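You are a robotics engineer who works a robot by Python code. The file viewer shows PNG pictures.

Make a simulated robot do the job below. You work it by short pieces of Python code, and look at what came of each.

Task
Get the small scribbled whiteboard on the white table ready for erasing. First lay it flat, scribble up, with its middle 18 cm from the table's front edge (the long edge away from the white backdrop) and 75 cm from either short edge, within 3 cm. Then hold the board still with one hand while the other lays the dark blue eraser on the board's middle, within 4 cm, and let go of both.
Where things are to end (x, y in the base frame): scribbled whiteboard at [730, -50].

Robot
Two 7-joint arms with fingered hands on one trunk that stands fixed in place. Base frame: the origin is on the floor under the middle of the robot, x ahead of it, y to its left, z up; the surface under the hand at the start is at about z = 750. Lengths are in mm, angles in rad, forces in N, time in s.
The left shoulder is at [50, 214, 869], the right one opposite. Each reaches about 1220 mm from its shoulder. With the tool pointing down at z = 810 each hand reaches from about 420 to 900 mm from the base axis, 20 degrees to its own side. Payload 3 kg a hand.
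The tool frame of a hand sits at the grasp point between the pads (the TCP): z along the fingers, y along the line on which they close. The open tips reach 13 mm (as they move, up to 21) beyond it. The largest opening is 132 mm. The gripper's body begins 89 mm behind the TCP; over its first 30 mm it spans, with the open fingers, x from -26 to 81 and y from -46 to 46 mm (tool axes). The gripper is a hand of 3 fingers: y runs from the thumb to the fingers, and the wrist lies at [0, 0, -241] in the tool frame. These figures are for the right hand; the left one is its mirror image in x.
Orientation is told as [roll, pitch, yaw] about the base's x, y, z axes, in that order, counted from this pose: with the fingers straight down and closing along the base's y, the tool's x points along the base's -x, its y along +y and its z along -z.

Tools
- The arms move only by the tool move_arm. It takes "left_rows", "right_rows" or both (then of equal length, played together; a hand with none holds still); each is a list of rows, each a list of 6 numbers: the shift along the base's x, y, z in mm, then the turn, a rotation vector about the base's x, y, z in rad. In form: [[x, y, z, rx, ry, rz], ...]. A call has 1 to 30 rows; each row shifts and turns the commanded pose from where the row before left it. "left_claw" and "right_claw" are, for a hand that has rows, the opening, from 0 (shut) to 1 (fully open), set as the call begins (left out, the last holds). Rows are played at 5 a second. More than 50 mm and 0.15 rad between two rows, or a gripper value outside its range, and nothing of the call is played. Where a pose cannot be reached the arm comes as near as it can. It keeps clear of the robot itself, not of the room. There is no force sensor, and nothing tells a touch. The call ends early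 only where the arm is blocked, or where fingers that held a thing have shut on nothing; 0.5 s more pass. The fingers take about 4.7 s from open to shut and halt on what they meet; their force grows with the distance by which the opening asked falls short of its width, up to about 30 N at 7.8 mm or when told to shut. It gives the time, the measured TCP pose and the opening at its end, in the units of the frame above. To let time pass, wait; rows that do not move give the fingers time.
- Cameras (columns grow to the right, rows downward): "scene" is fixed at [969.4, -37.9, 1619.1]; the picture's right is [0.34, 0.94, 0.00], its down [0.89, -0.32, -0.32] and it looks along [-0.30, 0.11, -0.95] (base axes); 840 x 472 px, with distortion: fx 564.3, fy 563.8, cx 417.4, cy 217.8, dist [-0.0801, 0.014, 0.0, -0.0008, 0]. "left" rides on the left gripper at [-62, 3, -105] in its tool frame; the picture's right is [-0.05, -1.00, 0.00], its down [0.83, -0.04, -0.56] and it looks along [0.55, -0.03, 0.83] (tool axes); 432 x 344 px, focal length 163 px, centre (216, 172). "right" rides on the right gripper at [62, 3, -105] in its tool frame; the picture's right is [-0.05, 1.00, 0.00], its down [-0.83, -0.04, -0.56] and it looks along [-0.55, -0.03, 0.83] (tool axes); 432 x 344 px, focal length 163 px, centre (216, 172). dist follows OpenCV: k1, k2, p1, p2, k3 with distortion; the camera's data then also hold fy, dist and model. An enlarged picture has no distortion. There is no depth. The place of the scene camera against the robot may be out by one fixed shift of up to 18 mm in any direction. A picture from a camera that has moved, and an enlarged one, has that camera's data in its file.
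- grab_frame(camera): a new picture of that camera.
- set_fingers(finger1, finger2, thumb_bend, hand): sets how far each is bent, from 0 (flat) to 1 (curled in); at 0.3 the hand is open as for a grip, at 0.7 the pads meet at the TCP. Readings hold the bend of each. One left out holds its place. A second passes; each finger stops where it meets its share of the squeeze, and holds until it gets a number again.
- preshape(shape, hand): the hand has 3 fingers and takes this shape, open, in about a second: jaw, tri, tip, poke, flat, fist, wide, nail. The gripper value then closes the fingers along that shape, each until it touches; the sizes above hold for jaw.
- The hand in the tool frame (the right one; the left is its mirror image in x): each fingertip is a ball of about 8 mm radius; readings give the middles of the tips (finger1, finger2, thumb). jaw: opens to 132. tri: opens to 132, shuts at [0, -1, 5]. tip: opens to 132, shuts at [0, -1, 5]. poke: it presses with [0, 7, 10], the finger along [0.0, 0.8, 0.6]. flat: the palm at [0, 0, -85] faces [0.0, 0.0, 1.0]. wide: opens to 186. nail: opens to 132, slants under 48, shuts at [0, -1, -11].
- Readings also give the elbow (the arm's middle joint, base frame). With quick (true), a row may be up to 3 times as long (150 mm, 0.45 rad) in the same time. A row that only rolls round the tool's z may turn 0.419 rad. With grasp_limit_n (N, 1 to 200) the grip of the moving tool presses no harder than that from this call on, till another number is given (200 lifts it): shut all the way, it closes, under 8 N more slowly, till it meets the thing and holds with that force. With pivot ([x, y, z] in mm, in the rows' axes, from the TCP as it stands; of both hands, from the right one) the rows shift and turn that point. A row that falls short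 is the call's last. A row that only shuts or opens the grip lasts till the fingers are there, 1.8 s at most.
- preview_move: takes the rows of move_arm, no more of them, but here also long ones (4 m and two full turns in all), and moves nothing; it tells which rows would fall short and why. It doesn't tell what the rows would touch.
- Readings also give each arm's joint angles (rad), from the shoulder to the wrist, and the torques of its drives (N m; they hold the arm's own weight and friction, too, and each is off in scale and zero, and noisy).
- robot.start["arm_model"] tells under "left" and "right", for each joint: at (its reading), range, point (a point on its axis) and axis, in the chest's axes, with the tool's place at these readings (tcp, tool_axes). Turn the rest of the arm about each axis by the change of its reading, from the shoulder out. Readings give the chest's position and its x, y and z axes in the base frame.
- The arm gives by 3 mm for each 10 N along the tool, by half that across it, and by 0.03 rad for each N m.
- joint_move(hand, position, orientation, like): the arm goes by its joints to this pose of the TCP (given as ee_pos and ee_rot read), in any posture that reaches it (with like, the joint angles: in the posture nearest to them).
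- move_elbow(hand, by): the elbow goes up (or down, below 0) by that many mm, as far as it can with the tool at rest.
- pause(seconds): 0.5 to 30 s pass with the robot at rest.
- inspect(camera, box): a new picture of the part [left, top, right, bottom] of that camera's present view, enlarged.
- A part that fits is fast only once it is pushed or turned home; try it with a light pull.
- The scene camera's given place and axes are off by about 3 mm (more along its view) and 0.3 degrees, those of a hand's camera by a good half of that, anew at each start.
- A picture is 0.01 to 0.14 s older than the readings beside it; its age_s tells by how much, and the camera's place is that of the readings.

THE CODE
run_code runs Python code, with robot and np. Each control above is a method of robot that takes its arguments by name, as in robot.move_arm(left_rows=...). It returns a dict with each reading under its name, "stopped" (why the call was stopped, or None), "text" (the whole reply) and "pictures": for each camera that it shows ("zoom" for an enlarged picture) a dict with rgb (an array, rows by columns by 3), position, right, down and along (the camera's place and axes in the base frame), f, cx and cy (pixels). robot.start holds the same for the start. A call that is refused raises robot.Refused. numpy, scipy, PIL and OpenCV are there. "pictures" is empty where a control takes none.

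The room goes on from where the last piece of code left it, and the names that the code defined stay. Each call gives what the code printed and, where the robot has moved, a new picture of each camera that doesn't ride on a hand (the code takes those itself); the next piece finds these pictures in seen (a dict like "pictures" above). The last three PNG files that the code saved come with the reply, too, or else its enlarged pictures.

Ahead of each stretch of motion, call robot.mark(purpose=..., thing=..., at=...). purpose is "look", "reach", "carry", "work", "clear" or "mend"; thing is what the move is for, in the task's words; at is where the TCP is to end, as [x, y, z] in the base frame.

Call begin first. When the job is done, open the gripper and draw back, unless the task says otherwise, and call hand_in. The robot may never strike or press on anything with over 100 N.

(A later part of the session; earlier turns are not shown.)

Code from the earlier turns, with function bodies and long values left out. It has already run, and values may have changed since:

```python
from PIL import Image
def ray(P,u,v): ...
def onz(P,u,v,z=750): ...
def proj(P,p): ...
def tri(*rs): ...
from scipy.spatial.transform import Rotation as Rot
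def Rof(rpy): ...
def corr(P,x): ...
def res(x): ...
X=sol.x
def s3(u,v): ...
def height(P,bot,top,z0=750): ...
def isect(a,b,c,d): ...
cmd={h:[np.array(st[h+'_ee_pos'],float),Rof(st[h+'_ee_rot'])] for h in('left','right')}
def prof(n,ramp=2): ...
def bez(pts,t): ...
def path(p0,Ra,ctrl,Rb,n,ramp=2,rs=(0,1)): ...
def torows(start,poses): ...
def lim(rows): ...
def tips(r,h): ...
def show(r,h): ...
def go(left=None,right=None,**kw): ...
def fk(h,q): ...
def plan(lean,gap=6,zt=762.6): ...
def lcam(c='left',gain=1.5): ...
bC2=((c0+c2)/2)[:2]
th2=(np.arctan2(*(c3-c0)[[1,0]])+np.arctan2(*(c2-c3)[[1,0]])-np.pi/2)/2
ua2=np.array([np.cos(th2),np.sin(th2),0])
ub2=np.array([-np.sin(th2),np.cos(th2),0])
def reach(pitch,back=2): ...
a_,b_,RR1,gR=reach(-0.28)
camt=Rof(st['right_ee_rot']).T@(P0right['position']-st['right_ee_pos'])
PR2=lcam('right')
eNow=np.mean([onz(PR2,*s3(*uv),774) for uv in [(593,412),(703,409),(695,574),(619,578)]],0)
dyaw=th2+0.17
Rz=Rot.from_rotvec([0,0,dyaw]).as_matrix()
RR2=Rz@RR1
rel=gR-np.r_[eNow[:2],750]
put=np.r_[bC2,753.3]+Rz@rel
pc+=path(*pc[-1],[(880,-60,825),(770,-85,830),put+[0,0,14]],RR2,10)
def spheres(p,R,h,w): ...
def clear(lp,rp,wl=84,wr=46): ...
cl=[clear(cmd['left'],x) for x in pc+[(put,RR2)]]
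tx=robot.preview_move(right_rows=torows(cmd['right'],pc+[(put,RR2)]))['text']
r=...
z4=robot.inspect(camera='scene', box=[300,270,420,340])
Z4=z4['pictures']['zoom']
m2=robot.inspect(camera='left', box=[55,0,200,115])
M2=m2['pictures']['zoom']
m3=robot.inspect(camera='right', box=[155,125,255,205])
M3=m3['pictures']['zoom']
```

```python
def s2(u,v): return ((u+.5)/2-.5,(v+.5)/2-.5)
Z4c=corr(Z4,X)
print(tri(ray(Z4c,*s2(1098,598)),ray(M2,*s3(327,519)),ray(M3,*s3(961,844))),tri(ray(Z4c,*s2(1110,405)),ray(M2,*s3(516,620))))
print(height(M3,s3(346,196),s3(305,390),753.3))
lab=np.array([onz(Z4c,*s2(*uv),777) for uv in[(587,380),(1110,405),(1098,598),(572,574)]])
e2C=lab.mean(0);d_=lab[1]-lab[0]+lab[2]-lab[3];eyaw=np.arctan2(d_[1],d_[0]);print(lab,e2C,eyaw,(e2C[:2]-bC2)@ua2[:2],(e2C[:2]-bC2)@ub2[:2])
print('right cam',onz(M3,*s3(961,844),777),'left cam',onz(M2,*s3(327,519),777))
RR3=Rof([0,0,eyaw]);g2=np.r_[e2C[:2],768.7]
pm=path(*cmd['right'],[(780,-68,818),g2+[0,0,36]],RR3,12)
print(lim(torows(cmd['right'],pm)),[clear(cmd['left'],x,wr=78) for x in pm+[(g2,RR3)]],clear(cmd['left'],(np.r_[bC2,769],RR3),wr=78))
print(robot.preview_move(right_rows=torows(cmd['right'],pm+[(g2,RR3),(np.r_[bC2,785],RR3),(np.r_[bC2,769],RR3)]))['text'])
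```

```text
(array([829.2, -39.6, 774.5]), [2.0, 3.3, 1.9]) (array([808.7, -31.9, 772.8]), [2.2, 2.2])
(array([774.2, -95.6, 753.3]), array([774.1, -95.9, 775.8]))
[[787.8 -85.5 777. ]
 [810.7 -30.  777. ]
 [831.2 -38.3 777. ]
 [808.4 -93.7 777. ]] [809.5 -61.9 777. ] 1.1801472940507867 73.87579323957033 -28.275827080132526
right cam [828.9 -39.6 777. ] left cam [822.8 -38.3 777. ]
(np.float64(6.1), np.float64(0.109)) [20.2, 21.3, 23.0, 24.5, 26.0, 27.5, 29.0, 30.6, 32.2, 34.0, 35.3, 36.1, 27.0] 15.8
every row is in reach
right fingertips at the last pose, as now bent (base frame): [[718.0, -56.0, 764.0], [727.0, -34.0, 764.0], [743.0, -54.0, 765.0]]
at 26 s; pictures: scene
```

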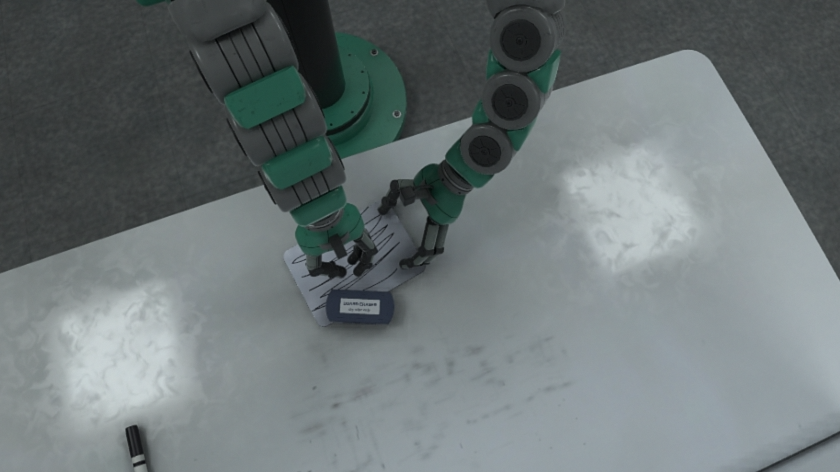

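```python
g2=np.array([808.3,-62.5,768.3])
pm=path(*cmd['right'],[(780,-68,818),g2+[0,0,34]],RR3,12)
pl,Rl=cmd['left']
lrows=[(pl+[0,0,-min(2.0,0.7*(i+1))],Rl) for i in range(12)]
robot.mark(purpose='mend',thing='dark blue eraser',at=[808,-62,768])
r=go(left=lrows,right=pm,right_claw=0.56)
PR4=lcam('right');PL10=lcam('left')
print(PR4['position']-RR3@camt)
```

```text
t 29.1 stopped None
left cmd [716.8  30.1 768.2] pos [716.9, 30.2, 770.0] rot [0.092, -0.698, -1.527] w 84.0
 tips tool [[-13.2, 50.7, 4.6], [12.4, 49.7, 4.8], [0.7, -50.7, 3.4]] 
 tips base [[768.2, 22.4, 778.5], [766.4, 41.7, 761.9], [667.0, 23.4, 763.4]]
 q [-0.237, 0.328, 0.262, 0.335, 0.572, 0.286, -0.532] 
 tau [1.27, -9.12, -4.88, 3.93, 0.1, -0.96, -0.16] elbow [519.9, 246.2, 1173.1]
t 29.1 stopped None
right cmd [808.3 -62.5 802.3] pos [807.3, -64.3, 801.9] rot [-0.001, -0.002, 1.18] w 74.2
 tips tool [[12.9, 43.7, 6.4], [-12.1, 45.1, 6.2], [0.2, -46.3, 5.1]] 
 tips base [[762.0, -59.6, 795.4], [770.2, -35.9, 795.7], [850.0, -82.1, 796.8]]
 q [-0.024, 0.431, -0.117, 0.082, 0.065, 0.504, -2.506] 
 tau [-0.88, -15.83, 2.75, -6.62, 0.07, 0.16, -0.06] elbow [570.7, -122.8, 1156.3]
[807.2 -64.9 800.9]
at 29 s; pictures: scene, right.png, left.png
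```

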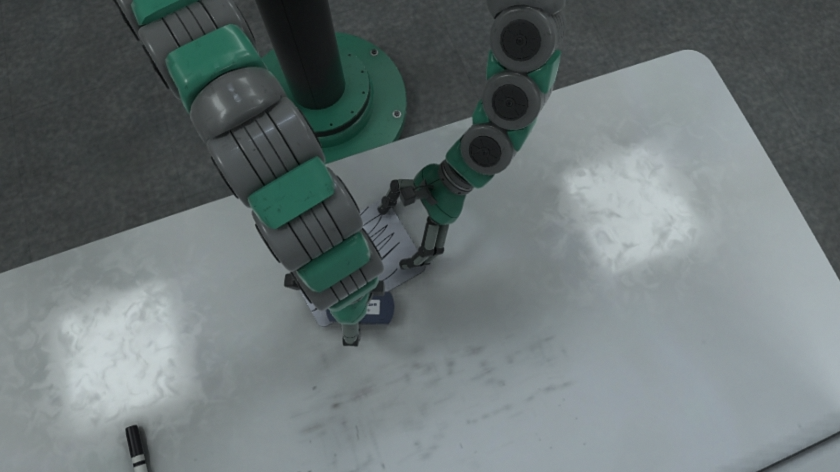

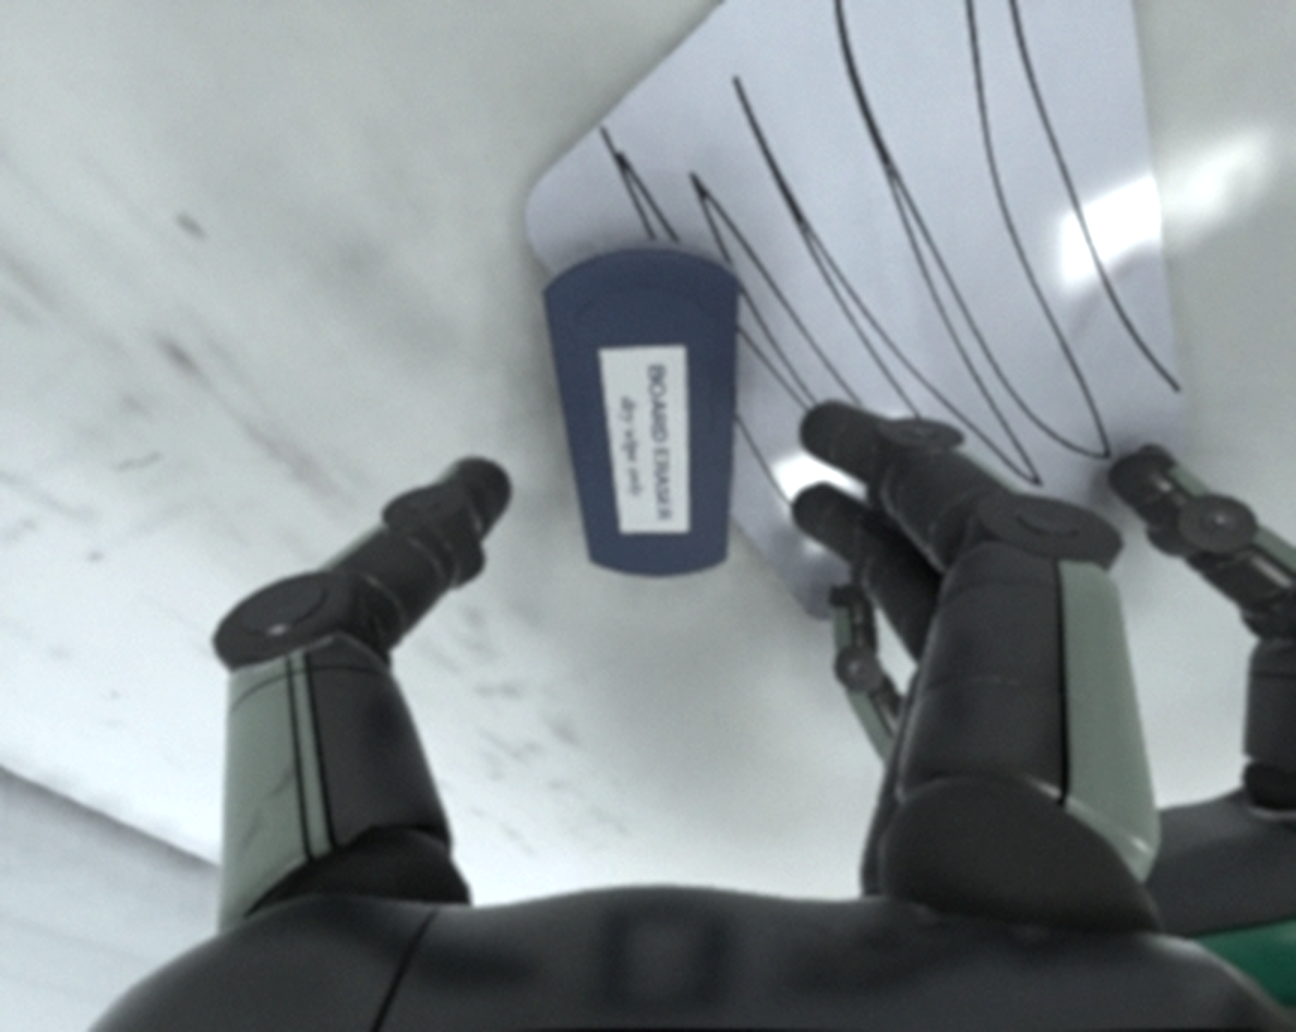

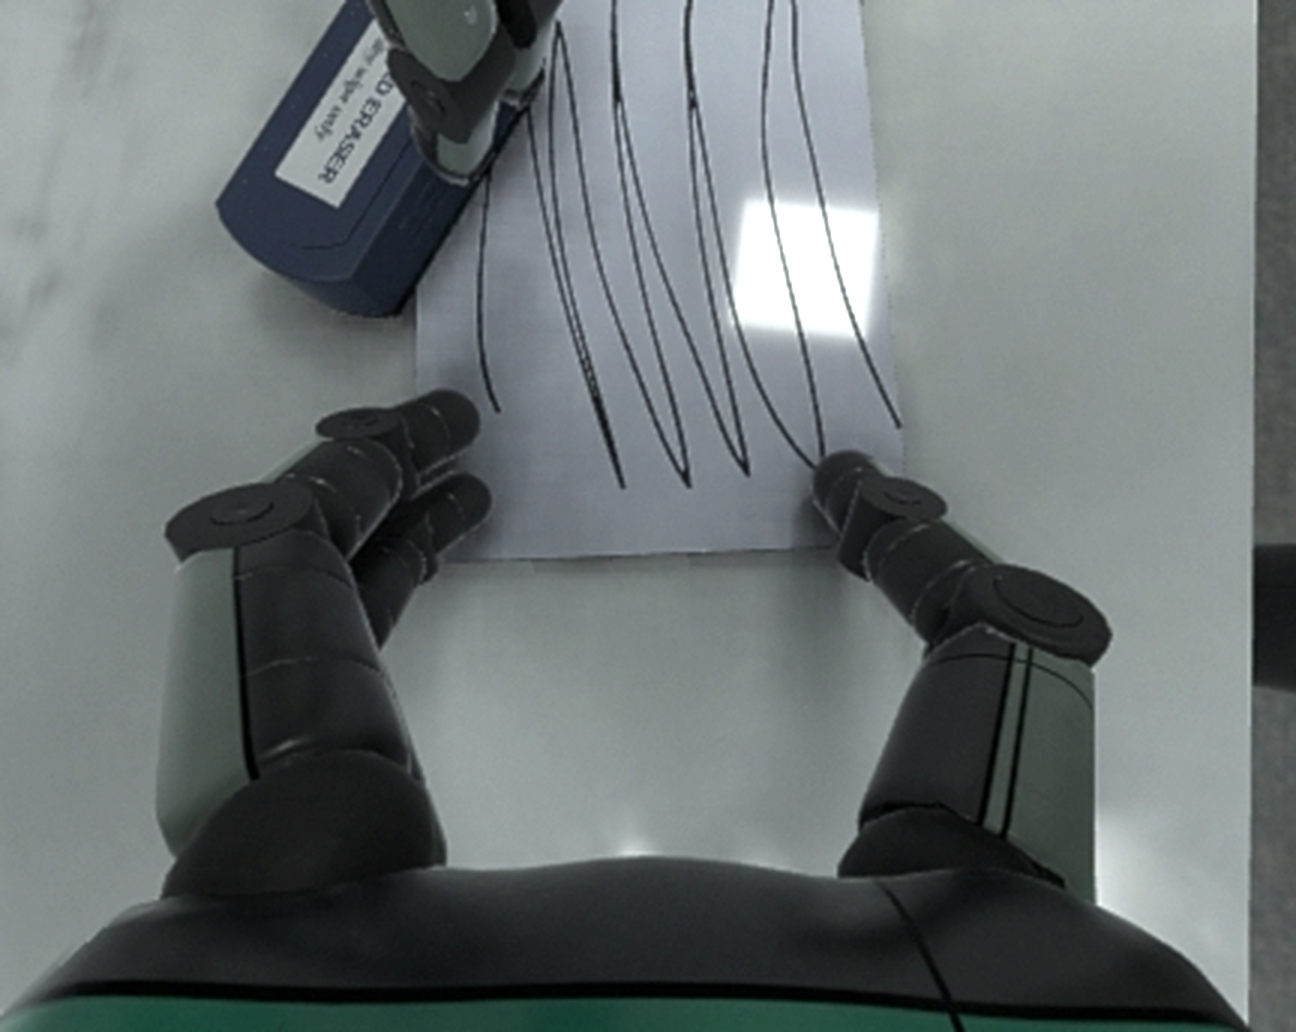

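```python
e3C=np.mean([onz(PR4,*s3(*uv),776.5) for uv in [(600,349),(685,346),(689,531),(620,533)]],0);print(e3C)
cmd['right'][0]=np.array([807.3,-64.5,801.6])
g2=np.r_[(e3C[:2]*2+e2C[:2])/3,768.6]
p=cmd['right'][0]
dn=[(p+(g2-p)*s,RR3) for s in(.3,.65,.9,1)]
r=go(right=dn)
if r['stopped'] is None:
    r=go(right=[dn[-1]],right_claw=0.0,grasp_limit_n=9)
PR5=lcam('right');print(PR5['position']-RR3@camt)
m4=robot.inspect(camera='left', box=[55,0,230,130]);M4=m4['pictures']['zoom']
Image.fromarray(M4['rgb']).resize((1296,1032),Image.LANCZOS).point(lambda v:min(255,v*2.2)).save('m4.png')
```

```text
[808.3 -62.3 776.5]
t 30.2 stopped None
right cmd [808.7 -62.2 768.6] pos [809.7, -61.5, 769.8] rot [-0.001, -0.002, 1.179] w 74.2
 tips tool [[12.9, 43.7, 6.4], [-12.1, 45.1, 6.2], [0.2, -46.3, 5.1]] 
 tips base [[764.4, -56.7, 763.3], [772.6, -33.1, 763.6], [852.4, -79.4, 764.7]]
 q [-0.021, 0.445, -0.12, 0.084, 0.058, 0.489, -2.498] 
 tau [0.94, -16.85, 2.19, -5.54, -0.03, 0.03, -0.01] elbow [577.7, -120.9, 1132.6]
t 32.3 stopped None
right cmd [808.7 -62.2 768.6] pos [809.9, -61.4, 770.0] rot [-0.001, -0.004, 1.179] w 46.3
 tips tool [[12.2, 30.0, 4.5], [-11.4, 31.0, 5.2], [0.3, -32.1, 4.9]] 
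 tips base [[777.5, -61.2, 765.4], [785.6, -39.0, 764.8], [839.5, -73.9, 765.1]]
 q [-0.021, 0.445, -0.122, 0.084, 0.058, 0.487, -2.498] 
 tau [0.02, -17.05, 2.1, -6.15, 0.05, -0.03, -0.01] elbow [577.7, -120.9, 1132.6]
[809.1 -61.9 768.7]
at 32 s; pictures: scene, right.png, m4.png
```

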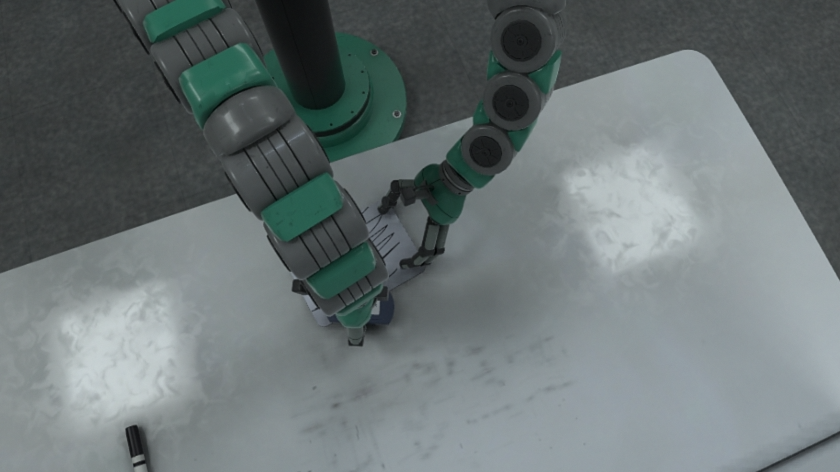

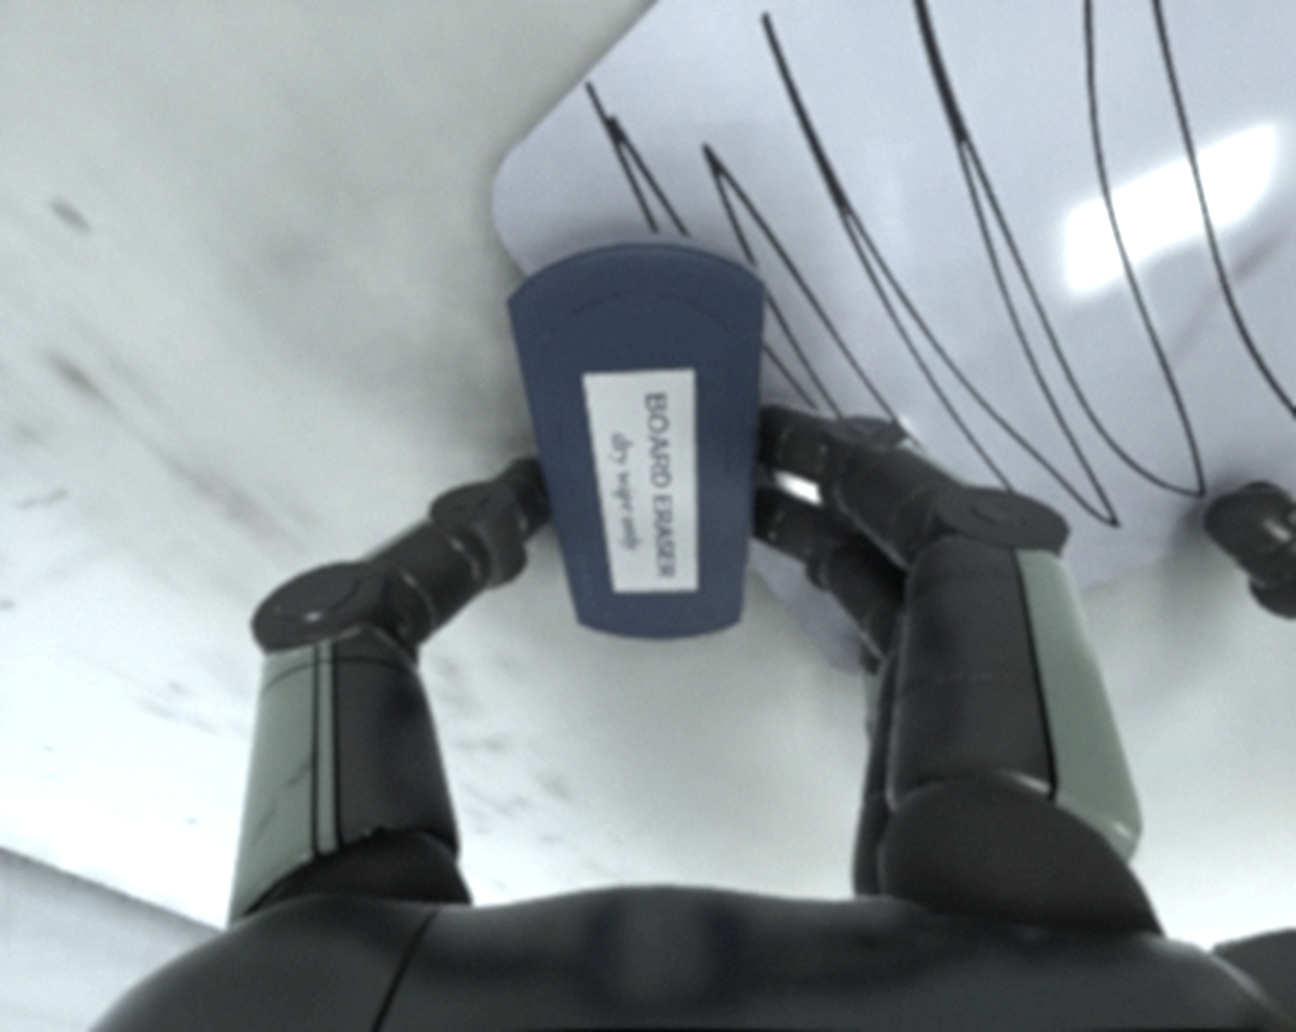

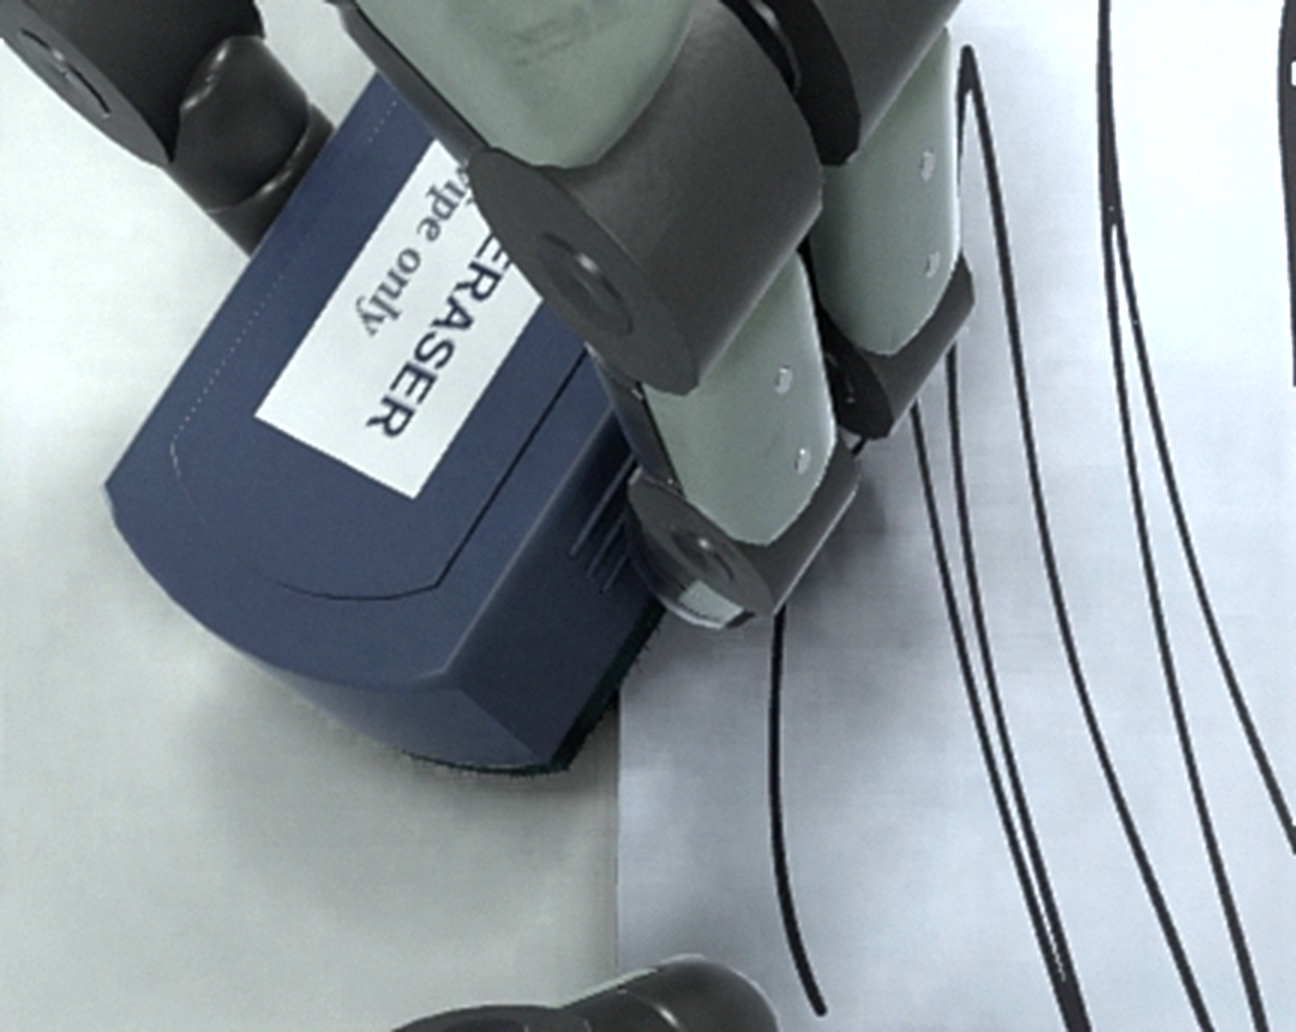

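```python
put2=np.r_[bC2-[0.8,0.6],768.4]
pc=[(g2+[0,0,6],RR3),(g2+[-1,0,14],RR3)]
pc+=path(*pc[-1],[g2+[-15,-2,26],put2+[12,-6,26],put2+[0,0,11]],RR3,7,ramp=1)
pc+=[(put2+[0,0,4],RR3),(put2,RR3)]
print([clear(cmd['left'],x) for x in pc])
robot.mark(purpose='carry',thing='dark blue eraser',at=[float(x) for x in put2.round()])
r=go(right=pc);show(r,'left')
PR6=lcam('right');PL11=lcam('left')
```

```text
[32.8, 34.6, 36.1, 37.6, 38.6, 41.3, 43.9, 31.4, 25.4, 24.1, 23.6]
t 34.9 stopped None
right cmd [730.8 -48.8 768.4] pos [731.4, -48.1, 770.7] rot [-0.002, -0.004, 1.179] w 46.4
 tips tool [[12.2, 30.0, 4.5], [-11.4, 31.0, 5.2], [0.3, -32.1, 4.9]] 
 tips base [[699.0, -47.9, 766.1], [707.1, -25.7, 765.5], [761.0, -60.6, 765.9]]
 q [-0.051, 0.353, -0.147, 0.236, 0.161, 0.375, -2.508] 
 tau [0.04, -11.59, 3.34, -0.89, -0.2, 0.36, -0.16] elbow [534.9, -96.3, 1198.1]
t 34.9 stopped None
left cmd [716.8  30.1 768.2] pos [718.0, 29.9, 769.4] rot [0.095, -0.698, -1.53] w 84.1
 tips tool [[-13.2, 50.7, 4.6], [11.1, 50.1, 4.6], [-0.6, -51.2, 4.3]] 
 tips base [[769.3, 22.0, 778.1], [767.9, 40.6, 762.4], [667.7, 21.5, 762.8]]
 q [-0.239, 0.328, 0.262, 0.335, 0.572, 0.286, -0.534] 
 tau [0.29, -7.81, -4.99, 3.49, 0.09, -0.11, -0.03] elbow [519.8, 247.4, 1173.0]
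at 35 s; pictures: scene, right.png, left.png
```

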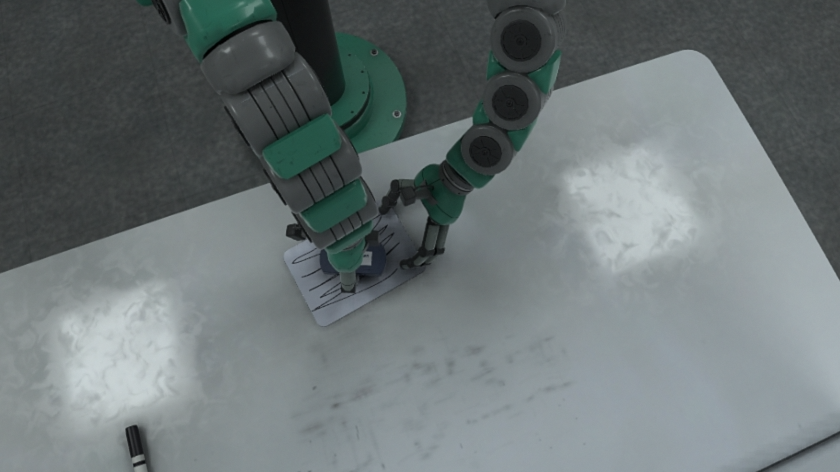

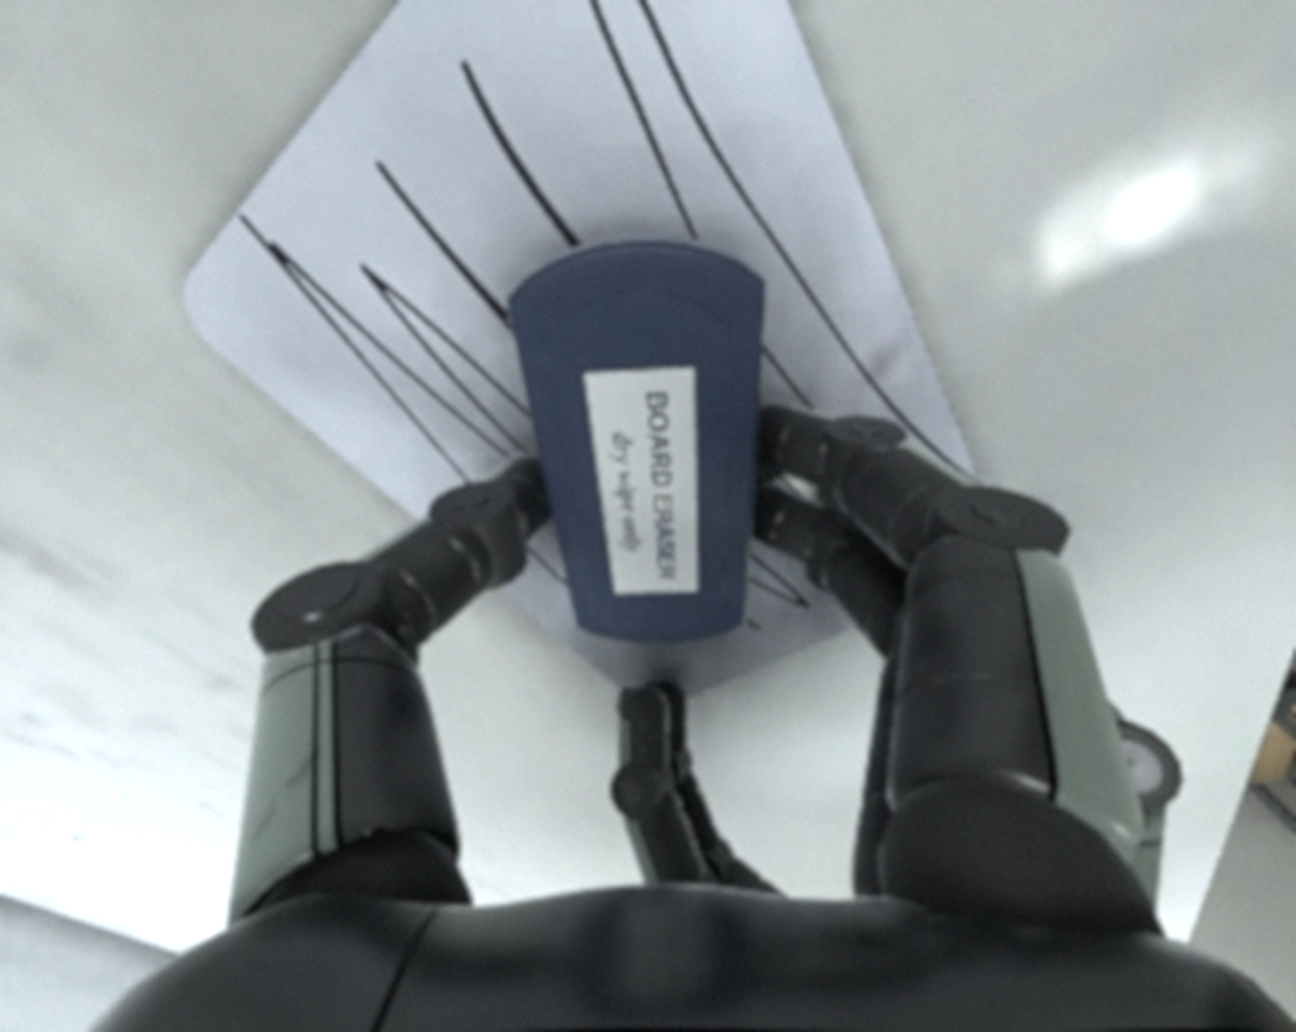

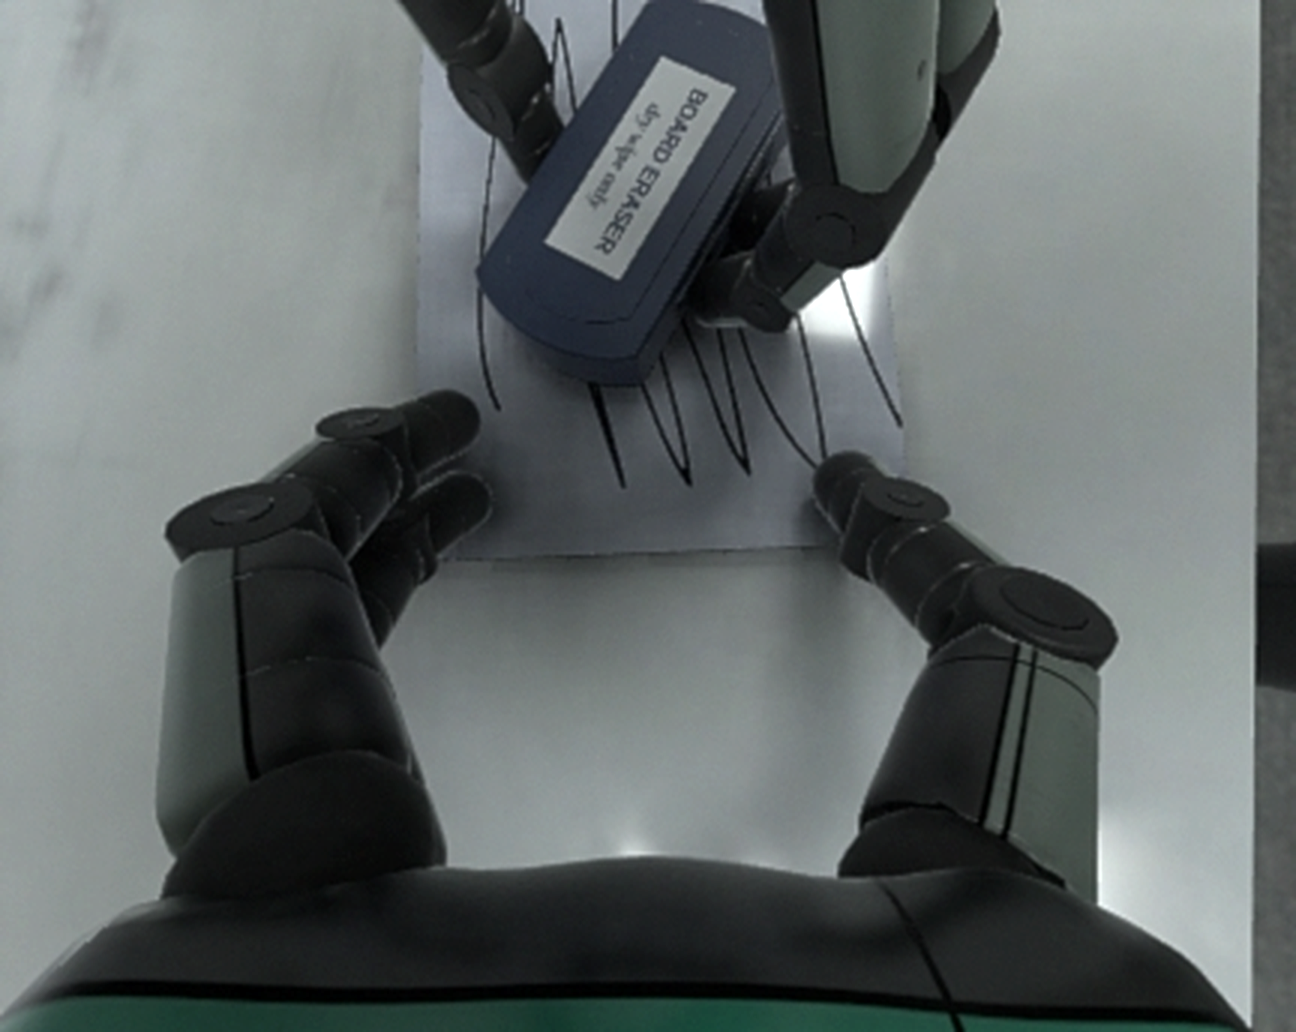

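```python
pr=[(put2+[0,0,10],RR3),(put2+[0,-1,28],RR3)]
pr+=path(*pr[-1],[put2+[0,-12,80],(700,-150,900),(680,-230,920)],RR3,10,ramp=1)
pl,Rl=cmd['left']
lr=[(pl.copy(),Rl)]*4+[(pl+[0,0,10],Rl)]
lr+=path(*lr[-1],[pl+[0,10,60],(690,170,890)],Rl,7,ramp=1)
cl=[clear(a,b,wr=75) for a,b in zip(lr,pr)];print(cl,lim(torows(cmd['left'],lr)),lim(torows(cmd['right'],pr)))
tx=robot.preview_move(left_rows=torows(cmd['left'],lr),right_rows=torows(cmd['right'],pr))['text'];print(tx)
if tx.startswith('every row') and min(cl)>8:
    robot.mark(purpose='clear',thing='dark blue eraser and scribbled whiteboard',at=[680,-230,920])
    r=go(right=[(put2,RR3)],right_claw=0.56)
    if r['stopped'] is None and r['right_grip_width']>68:
        r=go(left=lr,right=pr)
    z5=robot.inspect(camera='scene', box=[265,190,455,335]);Z5=z5['pictures']['zoom']
```

```text
[22.6, 32.1, 40.6, 57.2, 75.1, 94.0, 122.1, 161.2, 205.7, 253.2, 302.7, 328.0] (np.float64(31.0), np.float64(0.0)) (np.float64(25.9), np.float64(0.0))
every row is in reach
left fingertips at the last pose, as now bent (base frame): [[741.0, 162.0, 898.0], [741.0, 180.0, 882.0], [641.0, 161.0, 883.0]]
right fingertips at the last pose, as now bent (base frame): [[649.0, -229.0, 916.0], [657.0, -206.0, 916.0], [710.0, -241.0, 917.0]]
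t 36.2 stopped None
right cmd [730.8 -48.8 768.4] pos [732.6, -47.7, 769.2] rot [-0.002, -0.004, 1.179] w 72.7
 tips tool [[12.1, 45.0, 5.1], [-11.5, 45.6, 4.8], [-0.7, -45.6, 4.5]] 
 tips base [[686.4, -41.7, 764.0], [694.9, -19.6, 764.4], [775.0, -64.5, 764.8]]
 q [-0.051, 0.353, -0.147, 0.236, 0.161, 0.375, -2.508] 
 tau [-0.04, -14.58, 3.13, -3.87, -0.08, 0.07, 0.06] elbow [534.9, -96.3, 1198.1]
t 39.1 stopped None
left cmd [690. 170. 890.] pos [690.6, 169.9, 889.0] rot [0.095, -0.698, -1.528] w 84.6
 tips tool [[-13.2, 50.7, 4.6], [12.5, 49.2, 6.4], [-0.6, -51.2, 4.3]] 
 tips base [[741.9, 162.1, 897.7], [739.8, 180.5, 879.7], [640.4, 161.4, 882.4]]
 q [0.012, 0.257, 0.241, 0.335, 0.394, 0.374, -0.466] 
 tau [1.09, -17.28, -4.96, -1.57, 1.14, 0.27, -0.02] elbow [458.5, 352.9, 1262.1]
t 39.1 stopped None
right cmd [ 680. -230.  920.] pos [681.5, -228.6, 922.6] rot [-0.001, -0.004, 1.179] w 72.9
 tips tool [[11.4, 45.2, 4.8], [-11.5, 45.6, 4.8], [-0.3, -46.4, 4.1]] 
 tips base [[635.4, -221.9, 917.7], [643.8, -200.5, 917.8], [724.5, -246.0, 918.5]]
 q [0.07, 0.232, -0.037, 0.298, 0.063, 0.415, -2.793] 
 tau [-0.82, -13.09, 1.49, -5.5, -0.08, 0.06, 0.07] elbow [457.8, -218.2, 1328.8]
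at 39 s; pictures: scene, 094_zoom.png
```

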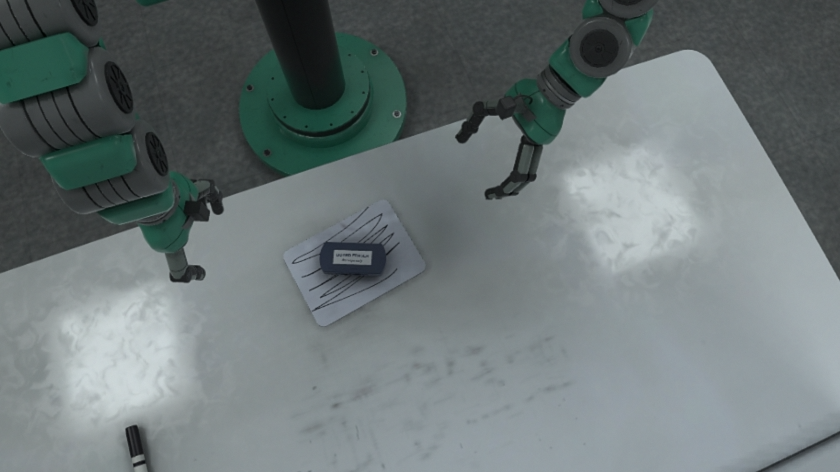

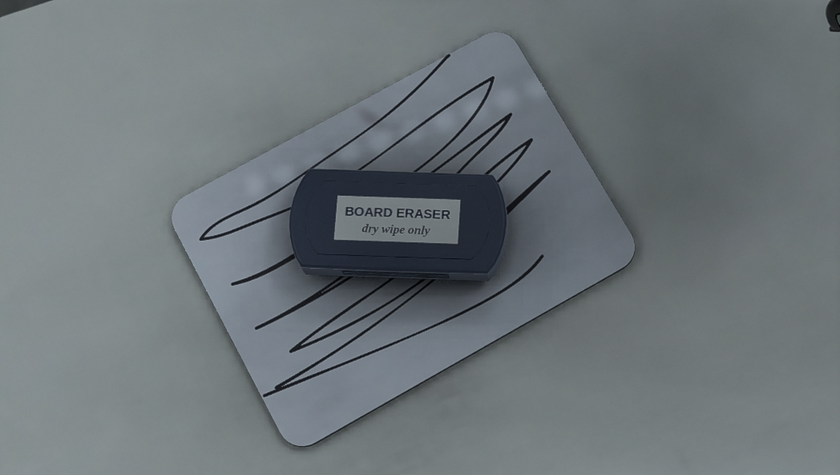

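```python
Z5c=corr(Z5,X)
ed=[((185,195),(484,35)),((514,42),(632,236)),((626,267),(314,443)),((283,436),(174,226))]
fc=np.array([onz(Z5c,*isect(*ed[i-1],*ed[i]),753) for i in range(4)]);fb=fc.mean(0)
fe=np.mean([onz(Z5c,*uv,777.5) for uv in[(337,195),(460,199),(458,244),(334,240)]],0)
print(fb,np.linalg.norm(fb[:2]-[730,-50]),fe,np.linalg.norm((fe-fb)[:2]))
```

```text
[732.  -48.9 753. ] 2.298428281500759 [732.2 -49.  777.5] 0.14808221833577168
at 39 s; pictures: none, as the robot has not moved
```

Request:
hand_in()

```text
Handed in.
```

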